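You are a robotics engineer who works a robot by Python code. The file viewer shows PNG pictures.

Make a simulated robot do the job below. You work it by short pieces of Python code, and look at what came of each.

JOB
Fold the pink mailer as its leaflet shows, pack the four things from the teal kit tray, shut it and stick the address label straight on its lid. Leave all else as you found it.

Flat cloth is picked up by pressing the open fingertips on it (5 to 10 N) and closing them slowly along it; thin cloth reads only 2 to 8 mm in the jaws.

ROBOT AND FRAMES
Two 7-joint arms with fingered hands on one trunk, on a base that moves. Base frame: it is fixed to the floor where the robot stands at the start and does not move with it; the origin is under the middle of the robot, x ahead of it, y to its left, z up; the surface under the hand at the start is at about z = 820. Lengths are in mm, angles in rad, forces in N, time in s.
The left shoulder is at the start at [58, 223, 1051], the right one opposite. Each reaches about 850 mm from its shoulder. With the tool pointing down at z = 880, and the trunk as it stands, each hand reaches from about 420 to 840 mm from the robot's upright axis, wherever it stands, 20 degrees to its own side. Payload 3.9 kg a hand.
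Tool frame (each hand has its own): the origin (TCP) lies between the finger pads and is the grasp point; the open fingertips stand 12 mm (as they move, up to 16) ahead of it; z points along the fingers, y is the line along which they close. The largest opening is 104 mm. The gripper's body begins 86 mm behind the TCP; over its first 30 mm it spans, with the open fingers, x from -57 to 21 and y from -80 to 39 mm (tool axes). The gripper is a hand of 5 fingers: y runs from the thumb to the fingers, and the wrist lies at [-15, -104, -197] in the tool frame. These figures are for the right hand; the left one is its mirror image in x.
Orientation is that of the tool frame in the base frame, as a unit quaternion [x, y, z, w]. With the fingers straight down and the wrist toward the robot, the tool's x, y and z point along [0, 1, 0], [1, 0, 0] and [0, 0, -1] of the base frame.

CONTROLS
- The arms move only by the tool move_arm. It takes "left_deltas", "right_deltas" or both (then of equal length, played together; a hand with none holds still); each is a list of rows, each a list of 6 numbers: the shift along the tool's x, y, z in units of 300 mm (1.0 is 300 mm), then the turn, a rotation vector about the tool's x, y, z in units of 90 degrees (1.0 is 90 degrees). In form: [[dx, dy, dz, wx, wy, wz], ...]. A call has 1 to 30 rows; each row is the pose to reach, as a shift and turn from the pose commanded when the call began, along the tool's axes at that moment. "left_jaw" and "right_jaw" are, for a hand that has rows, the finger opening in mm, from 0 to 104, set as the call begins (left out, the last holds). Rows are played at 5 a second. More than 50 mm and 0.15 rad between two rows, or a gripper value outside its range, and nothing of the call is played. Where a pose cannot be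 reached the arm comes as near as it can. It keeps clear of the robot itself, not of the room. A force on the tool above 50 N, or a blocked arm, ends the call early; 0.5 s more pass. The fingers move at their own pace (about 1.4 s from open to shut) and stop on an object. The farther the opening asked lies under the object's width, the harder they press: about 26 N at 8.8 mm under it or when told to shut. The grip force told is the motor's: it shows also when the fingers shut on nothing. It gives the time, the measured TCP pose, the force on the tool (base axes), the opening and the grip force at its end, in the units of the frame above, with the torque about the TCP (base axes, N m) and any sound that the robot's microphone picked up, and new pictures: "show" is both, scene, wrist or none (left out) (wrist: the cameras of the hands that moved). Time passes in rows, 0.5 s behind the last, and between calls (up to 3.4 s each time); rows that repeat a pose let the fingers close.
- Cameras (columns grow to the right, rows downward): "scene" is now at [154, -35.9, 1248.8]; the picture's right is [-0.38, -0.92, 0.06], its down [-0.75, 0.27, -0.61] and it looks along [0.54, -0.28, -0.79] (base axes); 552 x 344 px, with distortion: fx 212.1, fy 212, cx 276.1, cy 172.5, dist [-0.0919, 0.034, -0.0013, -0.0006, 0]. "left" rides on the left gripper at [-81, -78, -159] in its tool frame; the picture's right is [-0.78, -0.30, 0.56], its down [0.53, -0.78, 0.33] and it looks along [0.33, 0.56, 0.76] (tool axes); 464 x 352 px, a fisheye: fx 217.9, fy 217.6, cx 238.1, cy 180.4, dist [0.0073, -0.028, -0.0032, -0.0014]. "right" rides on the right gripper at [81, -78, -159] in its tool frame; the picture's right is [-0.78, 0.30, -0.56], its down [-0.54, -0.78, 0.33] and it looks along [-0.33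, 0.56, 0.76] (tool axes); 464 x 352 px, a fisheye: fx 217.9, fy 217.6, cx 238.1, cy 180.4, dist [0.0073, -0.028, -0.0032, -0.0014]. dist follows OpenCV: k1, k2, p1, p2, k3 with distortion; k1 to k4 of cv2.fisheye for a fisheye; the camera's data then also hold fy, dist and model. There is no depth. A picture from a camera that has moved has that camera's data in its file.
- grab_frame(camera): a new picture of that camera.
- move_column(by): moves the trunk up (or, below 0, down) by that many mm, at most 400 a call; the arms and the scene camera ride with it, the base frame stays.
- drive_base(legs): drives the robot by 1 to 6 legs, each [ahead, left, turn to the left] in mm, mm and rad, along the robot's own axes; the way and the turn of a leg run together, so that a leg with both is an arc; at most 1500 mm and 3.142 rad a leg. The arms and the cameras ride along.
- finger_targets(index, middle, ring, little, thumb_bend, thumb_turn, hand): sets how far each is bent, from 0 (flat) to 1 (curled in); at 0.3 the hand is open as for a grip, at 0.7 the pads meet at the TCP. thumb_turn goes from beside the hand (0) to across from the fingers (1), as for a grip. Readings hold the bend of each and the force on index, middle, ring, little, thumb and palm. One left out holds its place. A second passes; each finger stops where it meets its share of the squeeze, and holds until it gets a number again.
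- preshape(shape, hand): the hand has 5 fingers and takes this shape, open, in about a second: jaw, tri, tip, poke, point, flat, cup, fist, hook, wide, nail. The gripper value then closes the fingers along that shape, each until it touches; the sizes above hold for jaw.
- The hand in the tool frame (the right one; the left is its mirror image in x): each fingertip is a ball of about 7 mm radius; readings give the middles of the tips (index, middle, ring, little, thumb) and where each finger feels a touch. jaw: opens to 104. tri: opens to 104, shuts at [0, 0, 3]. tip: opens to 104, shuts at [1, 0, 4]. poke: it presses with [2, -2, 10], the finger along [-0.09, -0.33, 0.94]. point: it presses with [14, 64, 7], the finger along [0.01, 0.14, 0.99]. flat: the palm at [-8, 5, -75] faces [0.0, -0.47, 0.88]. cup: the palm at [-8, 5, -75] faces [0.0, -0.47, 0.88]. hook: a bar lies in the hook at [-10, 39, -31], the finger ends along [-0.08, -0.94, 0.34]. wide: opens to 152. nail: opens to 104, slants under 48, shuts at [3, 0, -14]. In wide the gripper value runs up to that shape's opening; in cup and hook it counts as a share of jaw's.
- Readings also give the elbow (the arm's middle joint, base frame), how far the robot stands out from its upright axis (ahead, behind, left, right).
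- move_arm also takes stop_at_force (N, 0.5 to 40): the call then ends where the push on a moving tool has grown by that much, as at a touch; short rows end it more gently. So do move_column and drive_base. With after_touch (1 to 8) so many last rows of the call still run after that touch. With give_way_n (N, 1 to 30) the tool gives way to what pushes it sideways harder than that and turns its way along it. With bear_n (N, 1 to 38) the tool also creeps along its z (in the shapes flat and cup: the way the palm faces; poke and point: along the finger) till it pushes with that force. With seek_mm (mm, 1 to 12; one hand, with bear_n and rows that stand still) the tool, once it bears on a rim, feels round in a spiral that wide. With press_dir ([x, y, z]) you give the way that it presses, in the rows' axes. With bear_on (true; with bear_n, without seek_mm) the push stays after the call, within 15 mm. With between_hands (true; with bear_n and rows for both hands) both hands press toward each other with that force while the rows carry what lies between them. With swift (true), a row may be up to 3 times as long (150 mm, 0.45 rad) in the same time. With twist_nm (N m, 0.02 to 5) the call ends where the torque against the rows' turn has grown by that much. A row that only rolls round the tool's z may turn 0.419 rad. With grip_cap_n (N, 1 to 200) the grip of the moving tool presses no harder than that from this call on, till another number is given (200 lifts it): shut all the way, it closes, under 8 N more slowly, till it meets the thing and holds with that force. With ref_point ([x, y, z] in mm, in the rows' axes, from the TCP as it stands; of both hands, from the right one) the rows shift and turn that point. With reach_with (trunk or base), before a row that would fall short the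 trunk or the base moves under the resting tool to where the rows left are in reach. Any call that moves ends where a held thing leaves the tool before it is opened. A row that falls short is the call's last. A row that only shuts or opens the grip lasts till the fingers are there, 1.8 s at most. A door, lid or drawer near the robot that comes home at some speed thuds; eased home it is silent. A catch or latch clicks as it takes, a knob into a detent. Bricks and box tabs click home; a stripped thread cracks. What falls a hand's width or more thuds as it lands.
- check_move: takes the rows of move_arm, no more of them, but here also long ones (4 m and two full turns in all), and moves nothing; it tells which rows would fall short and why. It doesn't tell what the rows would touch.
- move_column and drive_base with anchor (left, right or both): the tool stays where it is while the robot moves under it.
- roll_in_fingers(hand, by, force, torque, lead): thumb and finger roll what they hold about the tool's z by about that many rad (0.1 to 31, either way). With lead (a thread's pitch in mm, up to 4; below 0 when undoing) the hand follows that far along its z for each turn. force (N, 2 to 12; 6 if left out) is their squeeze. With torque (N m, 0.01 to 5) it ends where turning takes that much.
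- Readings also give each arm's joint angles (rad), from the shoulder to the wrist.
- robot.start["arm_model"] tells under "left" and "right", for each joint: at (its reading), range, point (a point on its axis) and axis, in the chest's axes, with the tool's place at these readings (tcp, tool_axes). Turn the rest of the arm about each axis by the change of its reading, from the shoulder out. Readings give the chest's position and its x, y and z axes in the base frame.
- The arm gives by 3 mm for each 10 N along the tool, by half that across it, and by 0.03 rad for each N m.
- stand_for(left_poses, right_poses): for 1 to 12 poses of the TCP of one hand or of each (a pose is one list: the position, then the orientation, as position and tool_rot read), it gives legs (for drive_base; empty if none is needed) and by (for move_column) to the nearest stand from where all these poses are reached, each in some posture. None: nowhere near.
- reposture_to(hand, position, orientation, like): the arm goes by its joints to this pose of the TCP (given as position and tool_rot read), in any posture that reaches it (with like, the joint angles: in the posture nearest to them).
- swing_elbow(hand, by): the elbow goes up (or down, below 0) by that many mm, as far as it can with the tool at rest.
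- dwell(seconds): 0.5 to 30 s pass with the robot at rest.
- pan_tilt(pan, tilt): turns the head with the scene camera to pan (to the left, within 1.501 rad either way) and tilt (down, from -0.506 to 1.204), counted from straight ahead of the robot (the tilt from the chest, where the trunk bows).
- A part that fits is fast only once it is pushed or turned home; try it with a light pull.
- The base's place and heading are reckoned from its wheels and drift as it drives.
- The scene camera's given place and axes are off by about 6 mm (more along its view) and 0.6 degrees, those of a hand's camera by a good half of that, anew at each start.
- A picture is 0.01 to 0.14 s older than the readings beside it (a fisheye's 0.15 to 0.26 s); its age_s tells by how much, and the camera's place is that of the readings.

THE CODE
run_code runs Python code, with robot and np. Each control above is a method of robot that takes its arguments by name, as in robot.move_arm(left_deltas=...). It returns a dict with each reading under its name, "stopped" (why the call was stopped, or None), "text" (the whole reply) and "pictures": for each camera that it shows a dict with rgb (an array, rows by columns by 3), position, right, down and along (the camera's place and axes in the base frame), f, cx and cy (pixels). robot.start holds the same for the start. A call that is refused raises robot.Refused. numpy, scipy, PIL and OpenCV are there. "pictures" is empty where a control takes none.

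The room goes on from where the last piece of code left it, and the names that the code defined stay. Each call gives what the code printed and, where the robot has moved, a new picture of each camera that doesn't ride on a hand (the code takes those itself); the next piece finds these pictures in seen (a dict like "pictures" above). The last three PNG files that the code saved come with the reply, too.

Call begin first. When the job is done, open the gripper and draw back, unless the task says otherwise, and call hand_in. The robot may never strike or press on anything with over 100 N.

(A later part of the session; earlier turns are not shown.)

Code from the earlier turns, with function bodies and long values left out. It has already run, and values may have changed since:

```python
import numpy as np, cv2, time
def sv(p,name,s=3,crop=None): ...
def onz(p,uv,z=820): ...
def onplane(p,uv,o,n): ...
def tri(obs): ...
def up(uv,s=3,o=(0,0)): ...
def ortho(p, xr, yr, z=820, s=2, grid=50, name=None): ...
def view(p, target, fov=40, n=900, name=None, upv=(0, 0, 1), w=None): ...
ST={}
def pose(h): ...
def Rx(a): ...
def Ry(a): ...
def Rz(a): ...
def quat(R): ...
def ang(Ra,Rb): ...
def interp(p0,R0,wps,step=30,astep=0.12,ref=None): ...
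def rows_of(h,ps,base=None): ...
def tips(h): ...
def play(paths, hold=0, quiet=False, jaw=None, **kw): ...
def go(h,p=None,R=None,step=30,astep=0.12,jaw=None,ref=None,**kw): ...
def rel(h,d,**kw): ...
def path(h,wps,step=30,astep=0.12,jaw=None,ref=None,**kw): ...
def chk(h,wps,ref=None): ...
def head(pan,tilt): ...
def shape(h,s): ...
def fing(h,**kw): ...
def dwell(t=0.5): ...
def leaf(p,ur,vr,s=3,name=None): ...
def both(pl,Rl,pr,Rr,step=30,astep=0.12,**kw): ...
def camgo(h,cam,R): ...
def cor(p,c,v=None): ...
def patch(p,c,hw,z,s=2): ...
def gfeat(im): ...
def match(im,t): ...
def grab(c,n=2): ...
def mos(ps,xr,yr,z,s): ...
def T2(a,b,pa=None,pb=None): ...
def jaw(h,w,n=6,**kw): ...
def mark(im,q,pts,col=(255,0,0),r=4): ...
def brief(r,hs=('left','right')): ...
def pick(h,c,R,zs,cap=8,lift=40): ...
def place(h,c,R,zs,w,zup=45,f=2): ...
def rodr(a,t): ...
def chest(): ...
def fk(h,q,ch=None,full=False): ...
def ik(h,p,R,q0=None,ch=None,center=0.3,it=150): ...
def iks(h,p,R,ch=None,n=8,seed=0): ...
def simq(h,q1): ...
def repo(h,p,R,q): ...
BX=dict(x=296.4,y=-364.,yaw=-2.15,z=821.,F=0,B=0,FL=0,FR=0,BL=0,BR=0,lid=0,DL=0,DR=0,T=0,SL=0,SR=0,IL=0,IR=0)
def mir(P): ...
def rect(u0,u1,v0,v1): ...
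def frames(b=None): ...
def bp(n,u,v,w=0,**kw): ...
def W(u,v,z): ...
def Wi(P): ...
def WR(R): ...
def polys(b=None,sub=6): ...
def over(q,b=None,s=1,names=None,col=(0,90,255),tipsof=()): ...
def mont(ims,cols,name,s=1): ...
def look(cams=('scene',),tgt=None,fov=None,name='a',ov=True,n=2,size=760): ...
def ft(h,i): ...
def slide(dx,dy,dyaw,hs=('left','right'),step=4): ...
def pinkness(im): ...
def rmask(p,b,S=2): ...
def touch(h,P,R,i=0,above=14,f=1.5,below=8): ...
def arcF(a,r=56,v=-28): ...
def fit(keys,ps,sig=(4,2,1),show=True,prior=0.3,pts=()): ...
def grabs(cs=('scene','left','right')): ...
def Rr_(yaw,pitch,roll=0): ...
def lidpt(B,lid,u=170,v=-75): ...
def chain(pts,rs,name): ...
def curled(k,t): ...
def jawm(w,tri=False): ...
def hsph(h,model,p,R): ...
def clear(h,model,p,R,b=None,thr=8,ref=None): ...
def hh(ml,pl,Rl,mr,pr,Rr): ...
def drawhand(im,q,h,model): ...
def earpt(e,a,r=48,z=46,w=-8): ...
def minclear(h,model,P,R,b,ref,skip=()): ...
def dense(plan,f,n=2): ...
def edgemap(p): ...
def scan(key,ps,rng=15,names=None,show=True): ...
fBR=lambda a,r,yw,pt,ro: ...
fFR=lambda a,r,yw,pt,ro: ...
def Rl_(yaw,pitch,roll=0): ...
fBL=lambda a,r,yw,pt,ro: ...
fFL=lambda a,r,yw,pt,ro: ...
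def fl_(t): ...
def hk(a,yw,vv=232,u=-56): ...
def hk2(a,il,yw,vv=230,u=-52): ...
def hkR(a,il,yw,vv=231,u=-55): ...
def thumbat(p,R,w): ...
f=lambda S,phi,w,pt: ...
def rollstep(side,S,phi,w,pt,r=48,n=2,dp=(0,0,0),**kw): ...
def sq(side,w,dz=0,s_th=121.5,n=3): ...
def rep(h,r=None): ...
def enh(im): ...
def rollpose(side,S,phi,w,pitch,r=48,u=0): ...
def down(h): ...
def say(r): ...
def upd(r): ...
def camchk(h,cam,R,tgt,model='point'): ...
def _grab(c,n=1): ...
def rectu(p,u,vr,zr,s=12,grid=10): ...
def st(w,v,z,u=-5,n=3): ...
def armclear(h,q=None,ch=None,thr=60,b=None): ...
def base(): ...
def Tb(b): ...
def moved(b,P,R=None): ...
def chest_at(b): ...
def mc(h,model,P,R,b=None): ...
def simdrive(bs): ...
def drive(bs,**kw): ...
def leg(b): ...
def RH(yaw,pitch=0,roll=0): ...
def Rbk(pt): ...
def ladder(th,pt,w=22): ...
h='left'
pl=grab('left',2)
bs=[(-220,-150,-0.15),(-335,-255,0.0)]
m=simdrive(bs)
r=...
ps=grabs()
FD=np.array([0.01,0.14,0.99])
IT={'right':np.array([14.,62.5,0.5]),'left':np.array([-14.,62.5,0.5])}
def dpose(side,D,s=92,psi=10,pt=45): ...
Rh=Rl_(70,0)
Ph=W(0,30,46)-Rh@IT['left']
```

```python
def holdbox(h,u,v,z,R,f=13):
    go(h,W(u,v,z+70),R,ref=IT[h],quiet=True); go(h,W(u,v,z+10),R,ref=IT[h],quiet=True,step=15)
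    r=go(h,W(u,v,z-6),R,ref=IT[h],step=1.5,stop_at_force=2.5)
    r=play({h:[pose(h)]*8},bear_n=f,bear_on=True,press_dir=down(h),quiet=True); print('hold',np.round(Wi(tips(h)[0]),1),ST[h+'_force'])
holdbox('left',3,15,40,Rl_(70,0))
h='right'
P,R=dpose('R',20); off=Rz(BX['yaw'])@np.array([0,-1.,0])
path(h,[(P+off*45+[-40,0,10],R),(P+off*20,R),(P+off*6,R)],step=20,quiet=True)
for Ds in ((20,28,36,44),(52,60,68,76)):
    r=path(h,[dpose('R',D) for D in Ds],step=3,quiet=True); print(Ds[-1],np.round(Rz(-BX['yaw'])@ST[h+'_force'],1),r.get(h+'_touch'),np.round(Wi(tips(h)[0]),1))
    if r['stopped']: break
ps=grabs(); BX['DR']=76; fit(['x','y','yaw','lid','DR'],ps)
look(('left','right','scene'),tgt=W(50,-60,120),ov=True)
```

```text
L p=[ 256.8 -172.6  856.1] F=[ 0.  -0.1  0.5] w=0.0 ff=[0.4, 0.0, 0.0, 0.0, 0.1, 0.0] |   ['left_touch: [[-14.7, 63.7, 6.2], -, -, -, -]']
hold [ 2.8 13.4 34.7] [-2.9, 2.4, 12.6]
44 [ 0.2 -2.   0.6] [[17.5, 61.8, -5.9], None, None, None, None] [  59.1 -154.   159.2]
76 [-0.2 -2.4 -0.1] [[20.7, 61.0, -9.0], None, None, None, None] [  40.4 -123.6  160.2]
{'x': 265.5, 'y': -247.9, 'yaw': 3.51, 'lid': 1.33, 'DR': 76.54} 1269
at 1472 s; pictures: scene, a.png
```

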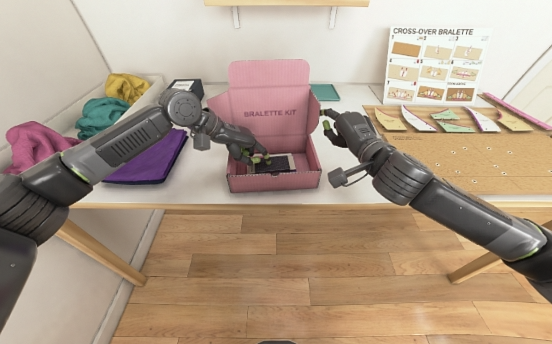

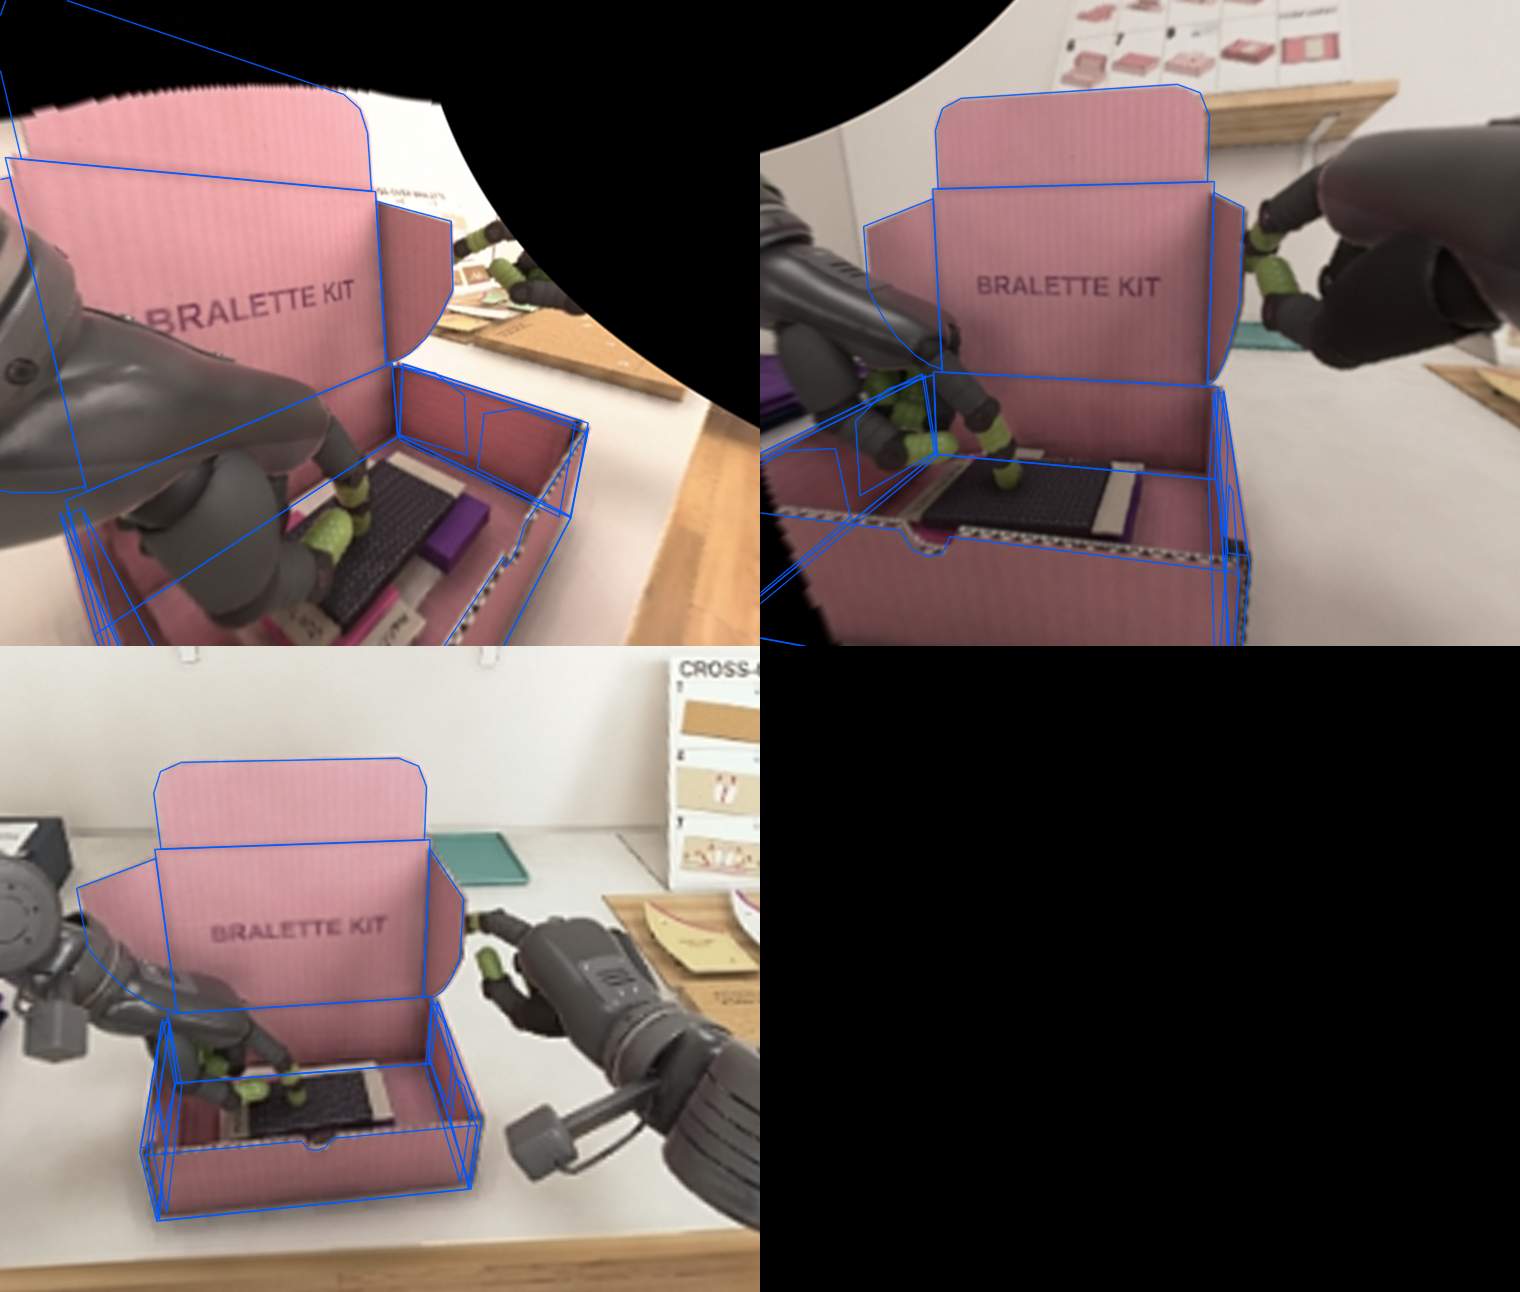

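```python
def Fb(h,r=None): 
    f=ST[h+'_force'] if r is None or h+'_mean force' not in r else r[h+'_mean force']
    return np.round(Rz(-BX['yaw'])@np.array(f),2)
r=path(h,[dpose('R',D) for D in (82,90,96)],step=3,hold=3,quiet=True); print(Fb(h,r),ST[h+'_finger forces'][0])
BX['DR']=96; scan('DR',grabs(),12)
for D in (86,76,66,56):
    r=path(h,[dpose('R',D)],step=4,hold=3,quiet=True); print(D,Fb(h,r),ST[h+'_finger forces'][0])
rel(h,off*30,quiet=True)
BX['DR']=62; ps=grabs(); scan('DR',ps,20); fit(['x','y','yaw','lid','DR'],ps)
```

```text
[ 0.4  -1.82  0.41] 1.9
DR 95.0 per cam [95.  90.  96.5] [0.11 0.16 0.13]
86 [-0.29 -1.01 -0.36] 0.7
76 [ 0.17 -0.41 -0.04] 0.4
66 [ 0.07 -0.14  0.17] 0.4
56 [0.14 0.12 0.08] 0.1
DR 62.0 per cam [62.5 50.5 62. ] [0.39 0.03 0.37]
{'x': 267.18, 'y': -247.74, 'yaw': 3.52, 'lid': 2.84, 'DR': 63.81} 1289
at 1482 s; pictures: scene
```

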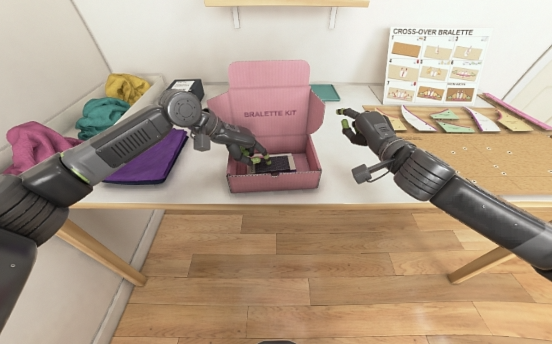

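```python
def tpose(T,v=-35,pt=76,yaw=10):
    R=Rr_(yaw,pt); f=R@FD
    if T<=84:
        E=bp('T',341,v,0,T=T); nrm=np.cross(f,Rz(BX['yaw'])@np.array([0,1.,0])); nrm/=np.linalg.norm(nrm); nrm*=np.sign(nrm[2])
        tip=E+8.0*nrm+12*f
    else:
        tip=bp('T',279+51,v,-8.5,T=T)
    return tip-R@IT['right'],R
for T in (0,20,45,70,84,92,100):
    P,R=tpose(T); print(T,np.round(Wi(P+R@IT['right'])),clear('right','point',P,R,b={'T':T},thr=8),'|',hh('point',*pose('left'),'point',P,R),np.round(ik('right',P,R)[1:],2))
P,R=tpose(0)
wps=[(P+[-60,-90,20],R),(P+[-20,0,22],R),(P+[0,0,8],R)]
print([clear('right','point',a,b) for a,b in wps]); print(chk('right',wps+[tpose(T) for T in (20,45,70,84,100)]))
```

```text
0 [108. -33. 277.] i2/T:0 i1/T:1 | hands cam/cam:79 [0.02 0.75]
20 [ 87. -33. 274.] i2/T:0 i1/T:1 | hands cam/cam:79 [0.   0.73]
45 [ 63. -33. 262.] i2/T:0 i1/T:1 | hands palm/t0:86 [0.   0.64]
70 [ 47. -33. 240.] i2/T:0 i1/T:1 | hands palm/t0:74 [0.  0.6]
84 [ 42. -33. 226.] i2/T:0 i1/T:1 | hands palm/t0:67 [0.  0.6]
92 [ 40. -35. 219.] i2/T:0 i1/T:3 | hands palm/t0:67 [0.   0.59]
100 [ 39. -35. 212.] i2/T:0 i1/T:5 | hands palm/t0:65 [0.  0.6]
['', '', 'i2/T:8']
every row is in reach
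right fingertips at the last pose, as now bent (base frame): [[306.0, -280.0, 1034.0], [241.0, -321.0, 980.0], [240.0, -336.0, 978.0], [238.0, -349.0, 979.0], [272.0, -284.0, 1010.0]]
at 1482 s; pictures: scene
```

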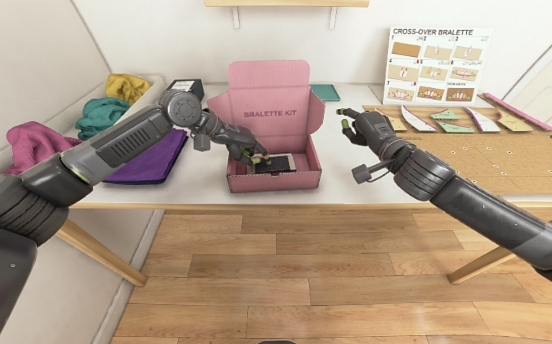

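```python
def tp(T,dl=0,pt=76,v=-35):
    l0=BX['lid']; BX['lid']=l0+dl
    try: return tpose(T,v,pt)
    finally: BX['lid']=l0
P,R=tp(0,0,60)
wps=[(P+[-70,-90,25],R),(P+[-15,0,28],R),(P+[8,0,8],R)]
print([clear('right','point',a,b) for a,b in wps])
r=path(h,wps,step=20,astep=0.1,quiet=True)
for seq in ([(1,3,60),(3,6,60)],[(10,6,62),(18,4,64)],[(28,2,68),(40,1,72)]):
    r=path(h,[tp(*a) for a in seq],step=2.5,astep=0.04,hold=2,quiet=True); print(seq[-1],Fb(h,r),r.get(h+'_touch'),np.round(Wi(tips(h)[0]),1))
    if r['stopped'] or abs(Fb(h,r)[2])>14: break
ps=grabs(); BX['T']=seq[-1][0]; fit(['lid','T'],ps)
look(('left','right','scene'),tgt=W(70,-30,200),ov=True)
```

```text
['', '', '']
(3, 6, 60) [ 0.17 -0.15  2.43] [[14.0, 58.4, 1.3], None, None, None, None] [ 84.4 -32.5 276.5]
(18, 4, 64) [0.55 0.11 5.41] [[14.2, 59.7, -1.0], None, None, None, None] [ 74.4 -32.8 274.6]
  off target right [-2. -1.  6.] 0.013
(40, 1, 72) [-0.74  0.01 13.18] [[13.6, 61.7, -2.1], None, None, None, None] [ 60.6 -33.9 274.1]
{'lid': 13.28, 'T': 3.78} 1490
at 1493 s; pictures: scene, a.png
```

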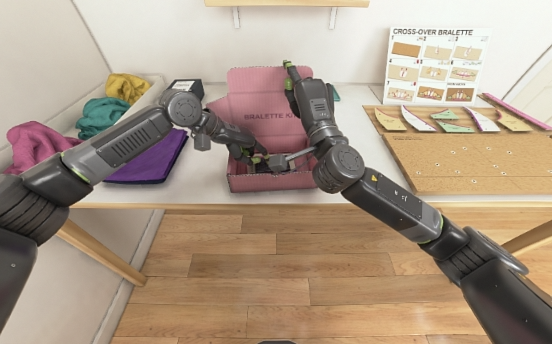

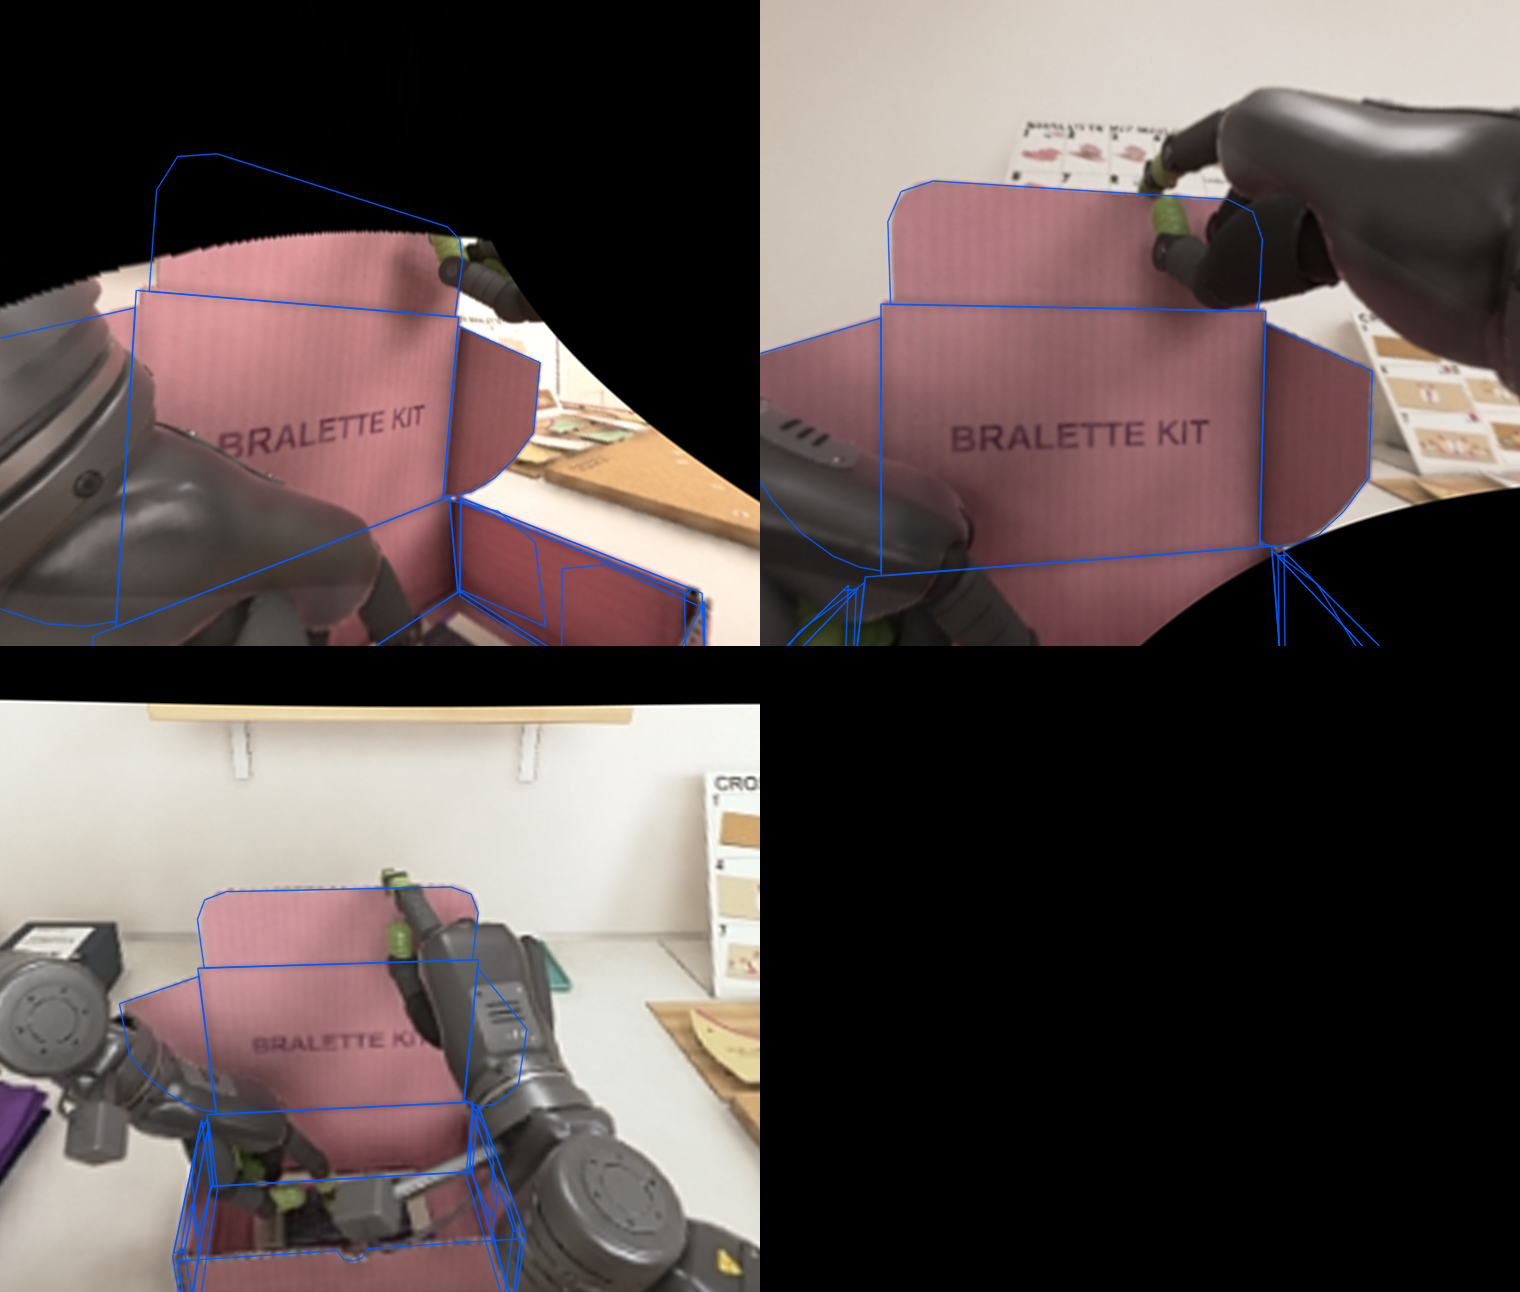

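```python
R=Rr_(10,66)
t=Wi(tips(h)[0]); print(t)
r=go(h,W(t[0]+3,-35,281),R,ref=IT[h],step=3,hold=2,quiet=True); print(Fb(h,r),r.get(h+'_touch'),np.round(Wi(tips(h)[0]),1))
ps=grabs(); fit(['lid','T'],ps); print(np.round(Wi(bp('T',341,-35)),1))
```

```text
[ 60.601 -33.868 274.074]
  off target right [ 1.3  2.5 -4.2] 0.01
[-0.58  0.27  8.62] [[12.8, 48.8, -9.7], None, None, None, None] [ 64.1 -34.7 267.5]
{'lid': 15.57, 'T': -2.85} 1404
[ 53.8 -35.  268.7]
at 1495 s; pictures: scene
```

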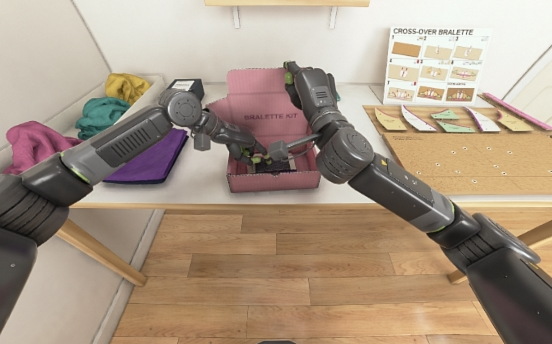

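```python
print(ST['right_bend'],ST['right_fingertips'],ST['right_finger forces'])
r=dwell(1); print(ST['right_bend'],ST['right_fingertips'][0],ST['right_finger forces'],Fb(h,r),r.get(h+'_touch'))
r=rel(h,(0,0,20),step=5,hold=3,quiet=True); print(ST['right_bend'],ST['right_fingertips'][0],ST['right_finger forces'],Fb(h,r),r.get(h+'_touch'),np.round(Wi(tips(h)[0]),1))
ps=grabs(); fit(['lid','T'],ps)
look(('right','scene'),tgt=W(70,-30,230),fov={'right':60,'scene':35},ov=False)
```

```text
[0.35, 1.0, 1.0, 1.0, 0.99, 0.87] [[12.0, 53.5, 2.6], [-10.3, -7.3, -58.4], [-24.3, -9.9, -62.3], [-37.0, -9.3, -67.4], [18.1, 30.8, -26.9]] [6.5, 0.0, 0.1, 0.1, 0.0, 0.0]
[0.29, 1.0, 1.0, 1.0, 0.99, 0.87] [14.3, 61.9, 0.1] [1.5, 0.0, 0.0, 0.0, 0.0, 0.0] [-0.07 -0.11  3.56] [[14.1, 54.9, -10.0], None, None, None, None]
[0.28, 1.0, 1.0, 1.0, 0.99, 0.87] [14.9, 63.3, -0.1] [0.0, 0.0, 0.0, 0.0, 0.0, 0.0] [-0.08 -0.1  -0.11] None [ 66.9 -33.6 293. ]
{'lid': 2.27, 'T': 6.93} 1444
at 1498 s; pictures: scene, a.png
```

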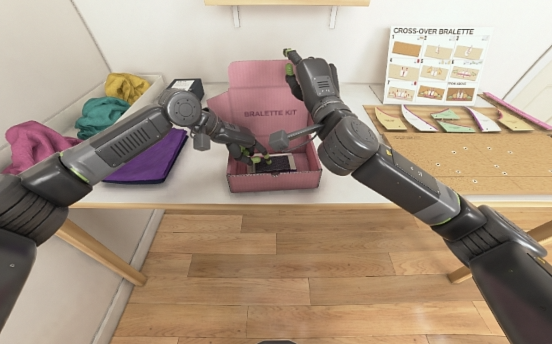

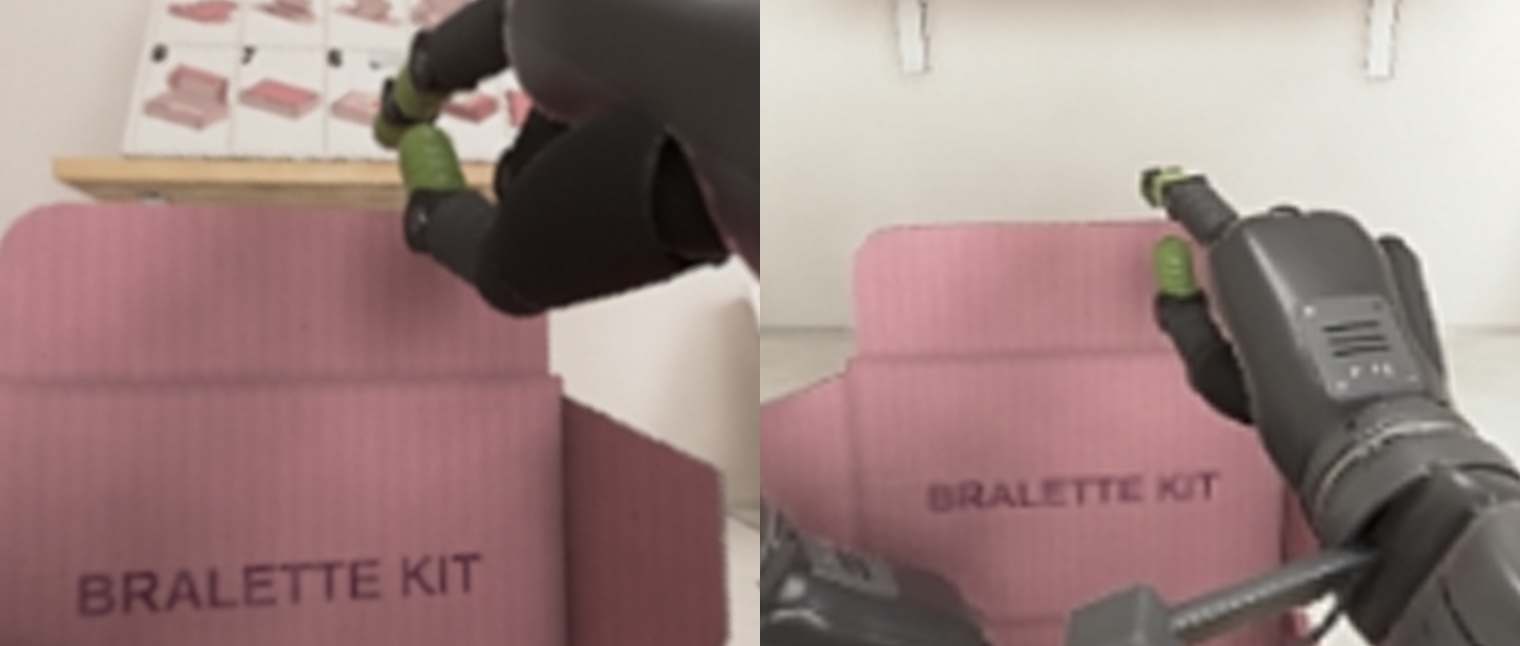

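```python
BX['T']=2
def tpin(T,pt,r=40,v=-30): return bp('T',279+r,v,0,T=T),Rr_(0,pt)
sched=[(2,5),(3,22),(15,38),(30,52),(45,62),(60,68),(80,72),(100,76)]
for T,pt in sched:
    P,R=tpin(T,pt); print(T,pt,np.round(Wi(P)),clear(h,jawm(3,True),P,R,b={'T':T},thr=3),'|',hh('point',*pose('left'),jawm(3,True),P,R))
P,R=tpin(2,5)
wps=[(W(20,-50,320),Rr_(0,40)),(P+[0,0,50],R),(P,R)]
print([clear(h,jawm(30,True),a,b) for a,b in wps]); print(chk(h,wps+[tpin(*a) for a in sched]))
```

```text
2 5 [ 94. -30. 248.] t2/T:-1 f0_2/T:1 f1_2/T:1 | hands palm/t2:138
3 22 [ 93. -30. 248.] t2/T:-2 f0_2/T:1 f1_2/T:1 | hands wrist/cam:115
15 38 [ 85. -30. 247.] t2/T:-3 f0_2/T:1 f1_2/T:1 f0_1/T:3 | hands wrist/cam:92
30 52 [ 75. -30. 244.] t2/T:-3 f0_2/T:1 f1_2/T:1 f0_1/T:3 | hands cam/cam:57
45 62 [ 66. -30. 239.] t2/T:-2 f0_2/T:1 f1_2/T:1 | hands cam/cam:33
60 68 [ 59. -30. 231.] t2/T:-1 f0_2/T:1 f1_2/T:1 | hands cam/cam:25
80 72 [ 53. -30. 218.] t2/T:-0 f0_2/T:0 f1_2/T:0 | hands cam/cam:26
100 76 [ 52. -30. 204.] f0_2/T:-1 f1_2/T:-1 t2/T:0 t1/T:0 | hands cam/cam:34
['', '', 'f2_1/T:5 f2_2/T:7']
every row is in reach
right fingertips at the last pose, as now bent (base frame): [[336.0, -259.0, 1085.0], [264.0, -288.0, 1031.0], [260.0, -303.0, 1029.0], [256.0, -315.0, 1031.0], [302.0, -257.0, 1061.0]]
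at 1498 s; pictures: scene
```

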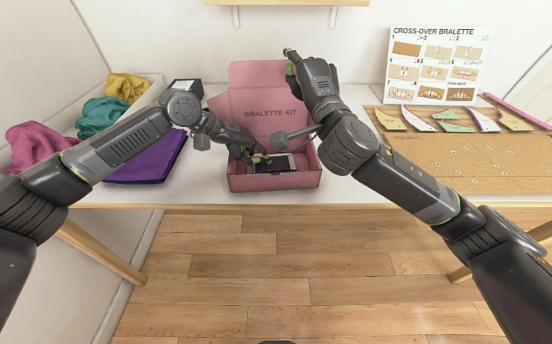

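```python
V=-52
go(h,W(0,-60,320),Rr_(0,40),quiet=True); shape(h,'tri'); jaw(h,34,5)
P,R=tpin(2,5,v=V)
path(h,[(P+[0,0,55],R),(P+[0,0,30],R)],step=20,quiet=True)
ps=grabs(); fit(['x','y','yaw','lid','T'],ps)
P,R=tpin(BX['T'],5,v=V)
r=go(h,P,R,step=4,stop_at_force=3)
r=jaw(h,0,8,grip_cap_n=14); print(ST[h+'_width'],ST[h+'_finger forces'])
for T,pt in [(4,22),(15,38),(30,52),(45,62)]:
    r=path(h,[tpin(T,pt,v=V)],step=3,astep=0.05,hold=2,quiet=True); print(T,Fb(h,r),ST[h+'_width'],ST[h+'_finger forces'],r.get(h+'_touch'))
    if r['stopped'] or np.linalg.norm(Fb(h,r))>12: break
ps=grabs(); BX['T']=T; fit(['lid','T'],ps)
look(('right','scene'),tgt=W(70,-30,220),fov={'right':70,'scene':40},ov=True)
```

```text
{'x': 267.13, 'y': -247.47, 'yaw': 3.83, 'lid': 3.89, 'T': 3.37} 1325
R p=[ 357.7 -292.9 1068.1] F=[-0.1 -0.1 -0.4] w=34.1 ff=[0.0, 0.0, 0.1, 0.1, 0.1, 0.1] |   ['left_still pressing with: 13', 'left_touch: [[-15.8, 66.9, 4.7], -, -, -, -]']
0.0 [8.5, 5.5, 0.0, 0.0, 14.0, 0.1]
4 [-0.87 -0.88  1.37] 0.0 [10.2, 5.8, 0.0, 0.1, 16.9, 0.1] [[8.7, -1.6, 2.4], [-7.4, -0.1, 2.0], None, None, [-0.6, -3.1, 4.4]]
15 [-1.83  0.68 -0.02] 0.0 [12.2, 5.3, 0.1, 0.1, 19.4, 0.0] [[10.7, 7.8, -20.6], [-8.5, 0.9, 2.1], None, None, [0.4, -5.4, 3.9]]
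30 [-1.84 -1.91 -0.12] 0.0 [12.5, 4.7, 0.0, 0.0, 20.2, 0.1] [[11.2, 8.2, -20.6], [-8.4, -1.2, 2.1], None, None, [1.0, -5.2, 4.5]]
45 [-1.66 -0.3   0.14] 0.0 [11.4, 5.6, 0.0, 0.0, 18.0, 0.0] [[10.9, 8.2, -20.1], [-8.6, -0.8, 2.2], None, None, [1.1, -5.4, 5.1]]
{'lid': 5.09, 'T': 44.02} 1360
at 1518 s; pictures: scene, a.png
```

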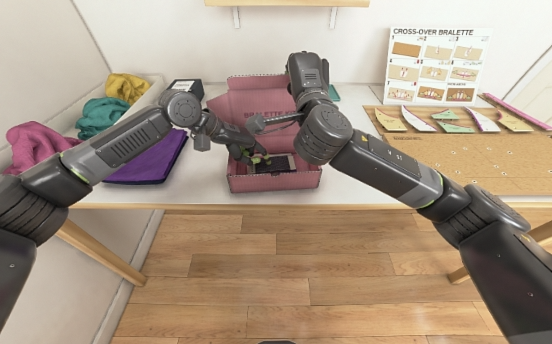

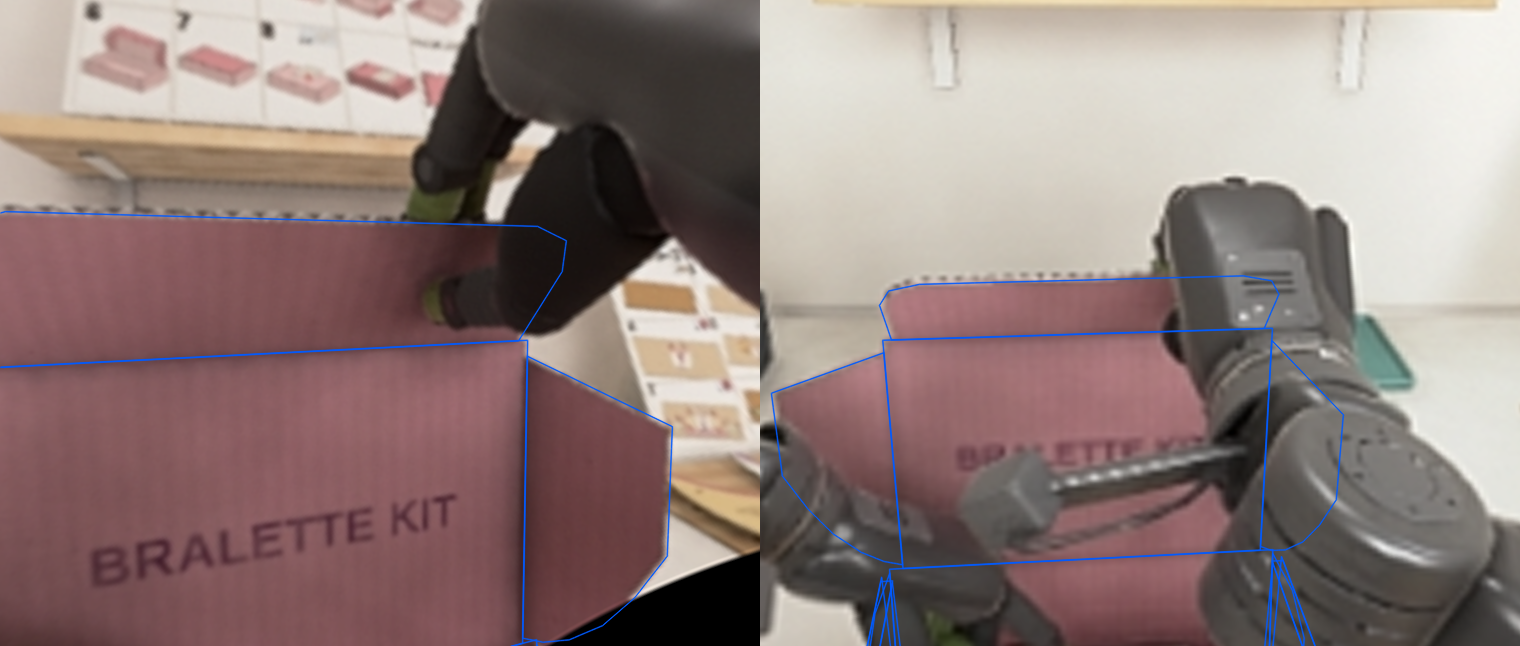

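```python
for T,pt in [(60,70),(80,76),(98,80)]:
    r=path(h,[tpin(T,pt,v=V)],step=3,astep=0.05,hold=2,quiet=True); print(T,Fb(h,r),ST[h+'_width'],ST[h+'_finger forces'],r.get(h+'_touch'))
    if r['stopped'] or np.linalg.norm(Fb(h,r))>12: break
ps=grabs(); BX['T']=T; fit(['lid','T'],ps)
look(('right','scene'),tgt=W(70,-30,200),fov={'right':70,'scene':40},ov=True,name='b')
r=path(h,[tpin(80,74,v=V),tpin(68,68,v=V)],step=4,astep=0.06,hold=1,quiet=True)
jaw(h,26,5,grip_cap_n=200)
p,R=pose(h); go(h,p-R[:,2]*55,R,step=10,quiet=True)
go(h,W(-50,-200,200),Rr_(35,25),quiet=True)
ps=grabs(); BX['T']=66; fit(['x','y','yaw','lid','T','DR'],ps)
look(('right','scene'),tgt=W(70,-30,160),fov={'right':70,'scene':40},ov=True)
```

```text
off target right [-0.6 -1.3  4. ] 0.012
60 [-1.02 -1.65  5.94] 0.0 [10.7, 6.6, 0.0, 0.0, 13.6, 0.0] [[10.2, -0.5, 2.5], [-7.6, 0.4, 3.1], None, None, [1.0, -4.1, 4.4]]
80 [-1.49 -2.64  8.57] 0.0 [10.8, 9.1, 0.1, 0.0, 12.0, 0.1] [[10.2, 1.0, 5.4], [-7.8, 0.7, 4.8], None, None, [2.0, -1.3, 1.9]]
98 [-1.09 -2.08 11.08] 0.0 [13.0, 12.4, 0.0, 0.1, 14.1, 0.0] [[10.0, 0.7, 6.0], [-6.6, 1.5, 8.1], None, None, [1.7, -3.4, 1.4]]
{'lid': 6.07, 'T': 98.89} 1467
  off target right [ 1.   0.4 -4. ] 0.011
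  off target right [ 0.1  2.1 -3.6] 0.01
{'x': 267.11, 'y': -247.41, 'yaw': 3.79, 'lid': 4.92, 'T': 63.37, 'DR': 62.69} 1141
at 1533 s; pictures: scene, b.png, a.png
```

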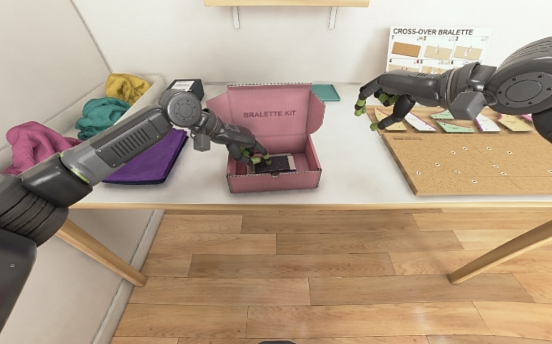

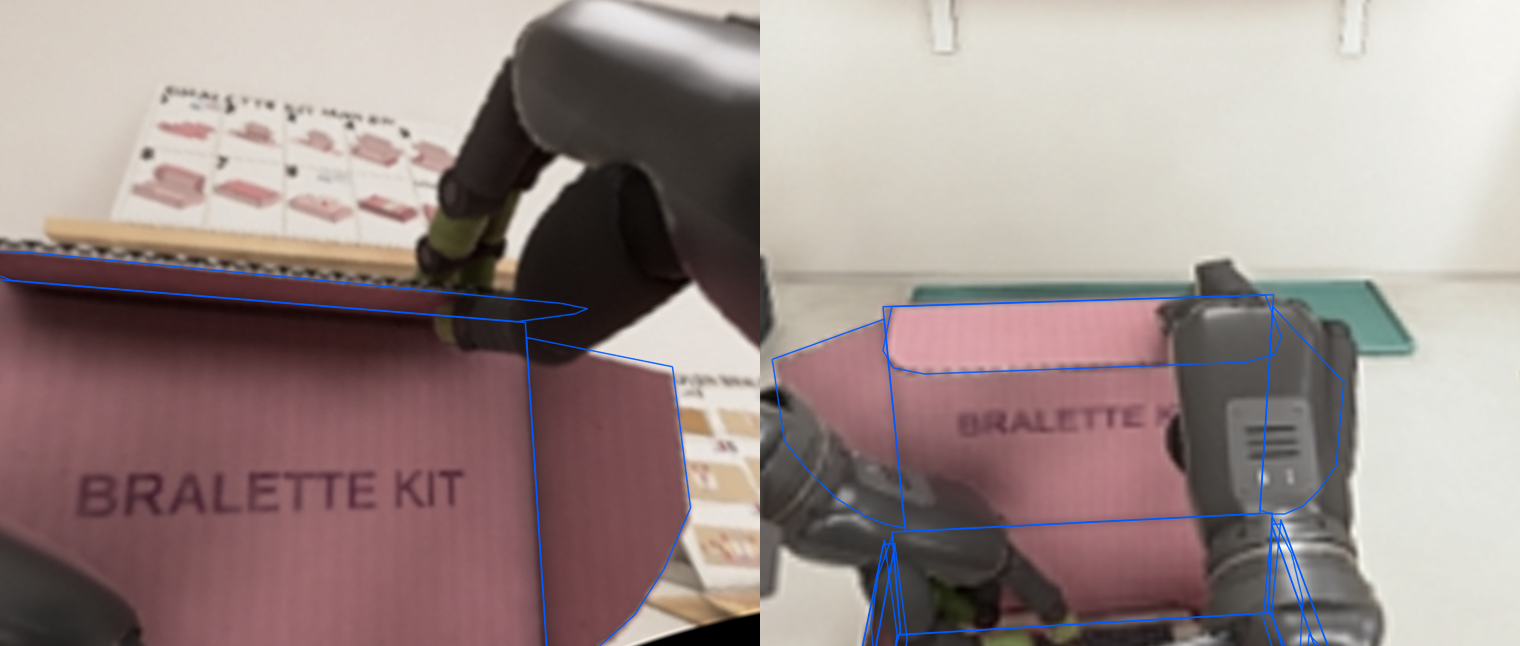

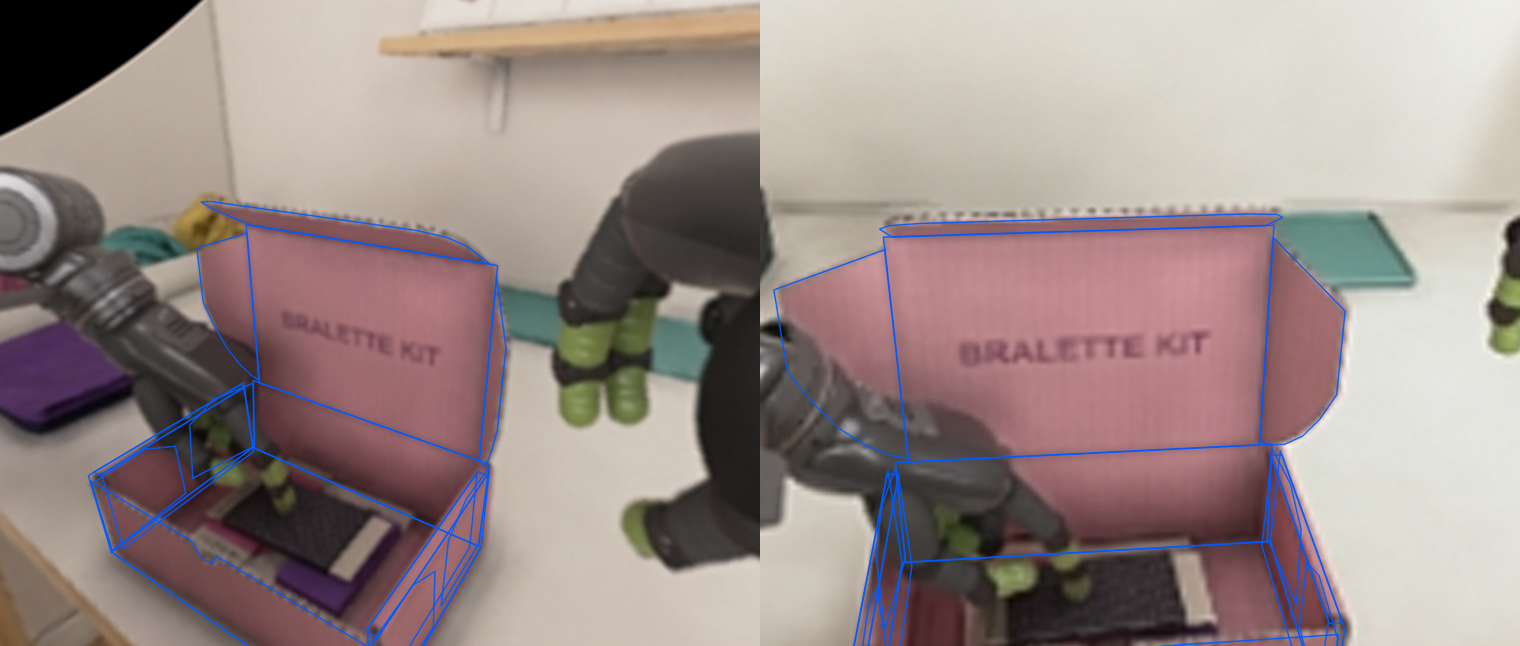

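```python
rel('left',(0,0,15),step=4,quiet=True); go('left',W(-15,30,125),Rl_(70,0),ref=IT['left'],quiet=True)
go('left',W(-70,190,170),Rl_(40,20),quiet=True)
shape('right','point')
for yw in (45,55,65):
    Rh=Rr_(yw,0)
    print(yw,clear('right','point',W(-3,-5,40),Rh,ref=IT['right'],thr=15)[:120],'||',clear('right','point',W(-3,-5,110),Rh,ref=IT['right'],thr=15))
Rh=Rr_(55,0); Ph=W(-3,-5,40)-Rh@IT['right']
sch=[(2,42),(12,42),(24,38),(36,32),(50,22),(64,14),(76,10),(85,10),(96,10)]
for D,psi in sch:
    P,R=dpose('L',D,s=82,psi=psi); print(D,np.round(Wi(P+R@IT['left'])),clear('left','point',P,R,b={'DL':D},thr=8),'|',hh('point',P,R,'point',Ph,Rh),np.round(ik('left',P,R)[1:],2))
```

```text
off target left [ 0.2  1.5 -8.9] 0.035
45 t0/F:7 t1/F:11 || 
55 t0/F:14 || 
65  || palm/T:12
2 [ 94. 162. 144.] i1/DL:0 i2/DL:1 | hands i2/i0:192 [0.   0.86]
12 [ 84. 161. 144.] i1/DL:0 i2/DL:1 | hands i2/i0:187 [0.   0.82]
24 [ 72. 158. 145.] i1/DL:0 i2/DL:1 | hands i2/i0:179 [0.  0.7]
36 [ 61. 153. 145.] i1/DL:0 i2/DL:1 | hands i2/i0:171 [0.01 0.56]
50 [ 50. 145. 145.] i1/DL:0 i2/DL:1 | hands t1/i0:158 [0.  0.4]
64 [ 42. 135. 146.] i1/DL:1 i2/DL:1 | hands t1/i0:141 [0.   0.32]
76 [ 37. 124. 146.] i1/DL:1 i2/DL:1 | hands t1/i0:127 [0.  0.3]
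85 [ 35. 116. 146.] i2/DL:1 i1/DL:2 | hands t1/i0:120 [0.   0.29]
96 [ 33. 106. 146.] i2/DL:1 i1/DL:4 | hands t1/i0:111 [0.  0.3]
at 1538 s; pictures: scene
```

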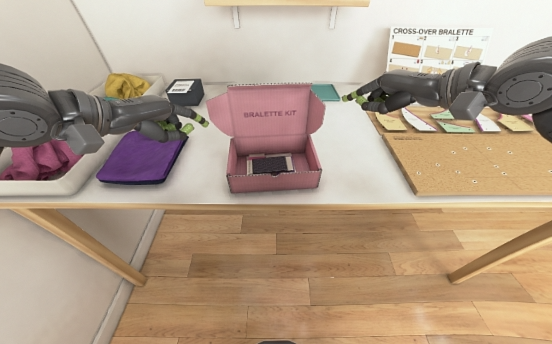

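```python
ps=grabs(); fit(['x','y','yaw','lid','DL'],ps)
Rh=Rr_(55,0)
wps=[(W(-60,-90,150),Rh),(W(-25,-15,115),Rh)]
print([clear('right','point',a,b,ref=IT['right'],thr=15) for a,b in wps])
path('right',wps,ref=IT['right'],quiet=True)
holdbox('right',-3,-5,36,Rh)
h='left'
P,R=dpose('L',BX['DL'],s=82,psi=42); offL=Rz(BX['yaw'])@np.array([0,1.,0])
path(h,[(P+offL*50+[-40,0,10],R),(P+offL*25,R),(P+offL*8,R)],step=20,quiet=True)
for seq in (sch[:3],sch[3:5]):
    r=path(h,[dpose('L',D,s=82,psi=psi) for D,psi in seq],step=3,astep=0.05,hold=2,quiet=True); print(seq[-1],Fb(h,r),r.get(h+'_touch'),np.round(Wi(tips(h)[0]),1))
    if r['stopped'] or np.linalg.norm(Fb(h,r))>8: break
ps=grabs(); BX['DL']=seq[-1][0]; fit(['x','y','yaw','lid','DL'],ps)
look(('left','right','scene'),tgt=W(50,60,120),ov=True)
```

```text
{'x': 268.42, 'y': -248.63, 'yaw': 4.51, 'lid': 4.75, 'DL': 2.09} 639
['', '']
R p=[ 246.2 -316.1  859.6] F=[ 1.   0.1 -0.2] w=96.2 ff=[0.0, 0.0, 0.0, 0.1, 0.0, 0.0] |  STOP stopped in row 8 (right hand): the force on the tool changed by as muc 
  off target right [ 2.1  1.1 -5.6] 0.035
hold [-0.9 -4.7 36.3] [-1.5, -2.2, 13.4]
(24, 38) [ 0.98  3.14 -0.27] [[-18.6, 61.2, -8.3], None, None, None, None] [ 70.8 159.3 143.4]
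(50, 22) [ 0.17  2.2  -0.01] [[-19.1, 60.1, -11.0], None, None, None, None] [ 51.3 143.  146.5]
{'x': 269.61, 'y': -248.87, 'yaw': 4.92, 'lid': 3.77, 'DL': 52.67} 569
at 1558 s; pictures: scene, a.png
```

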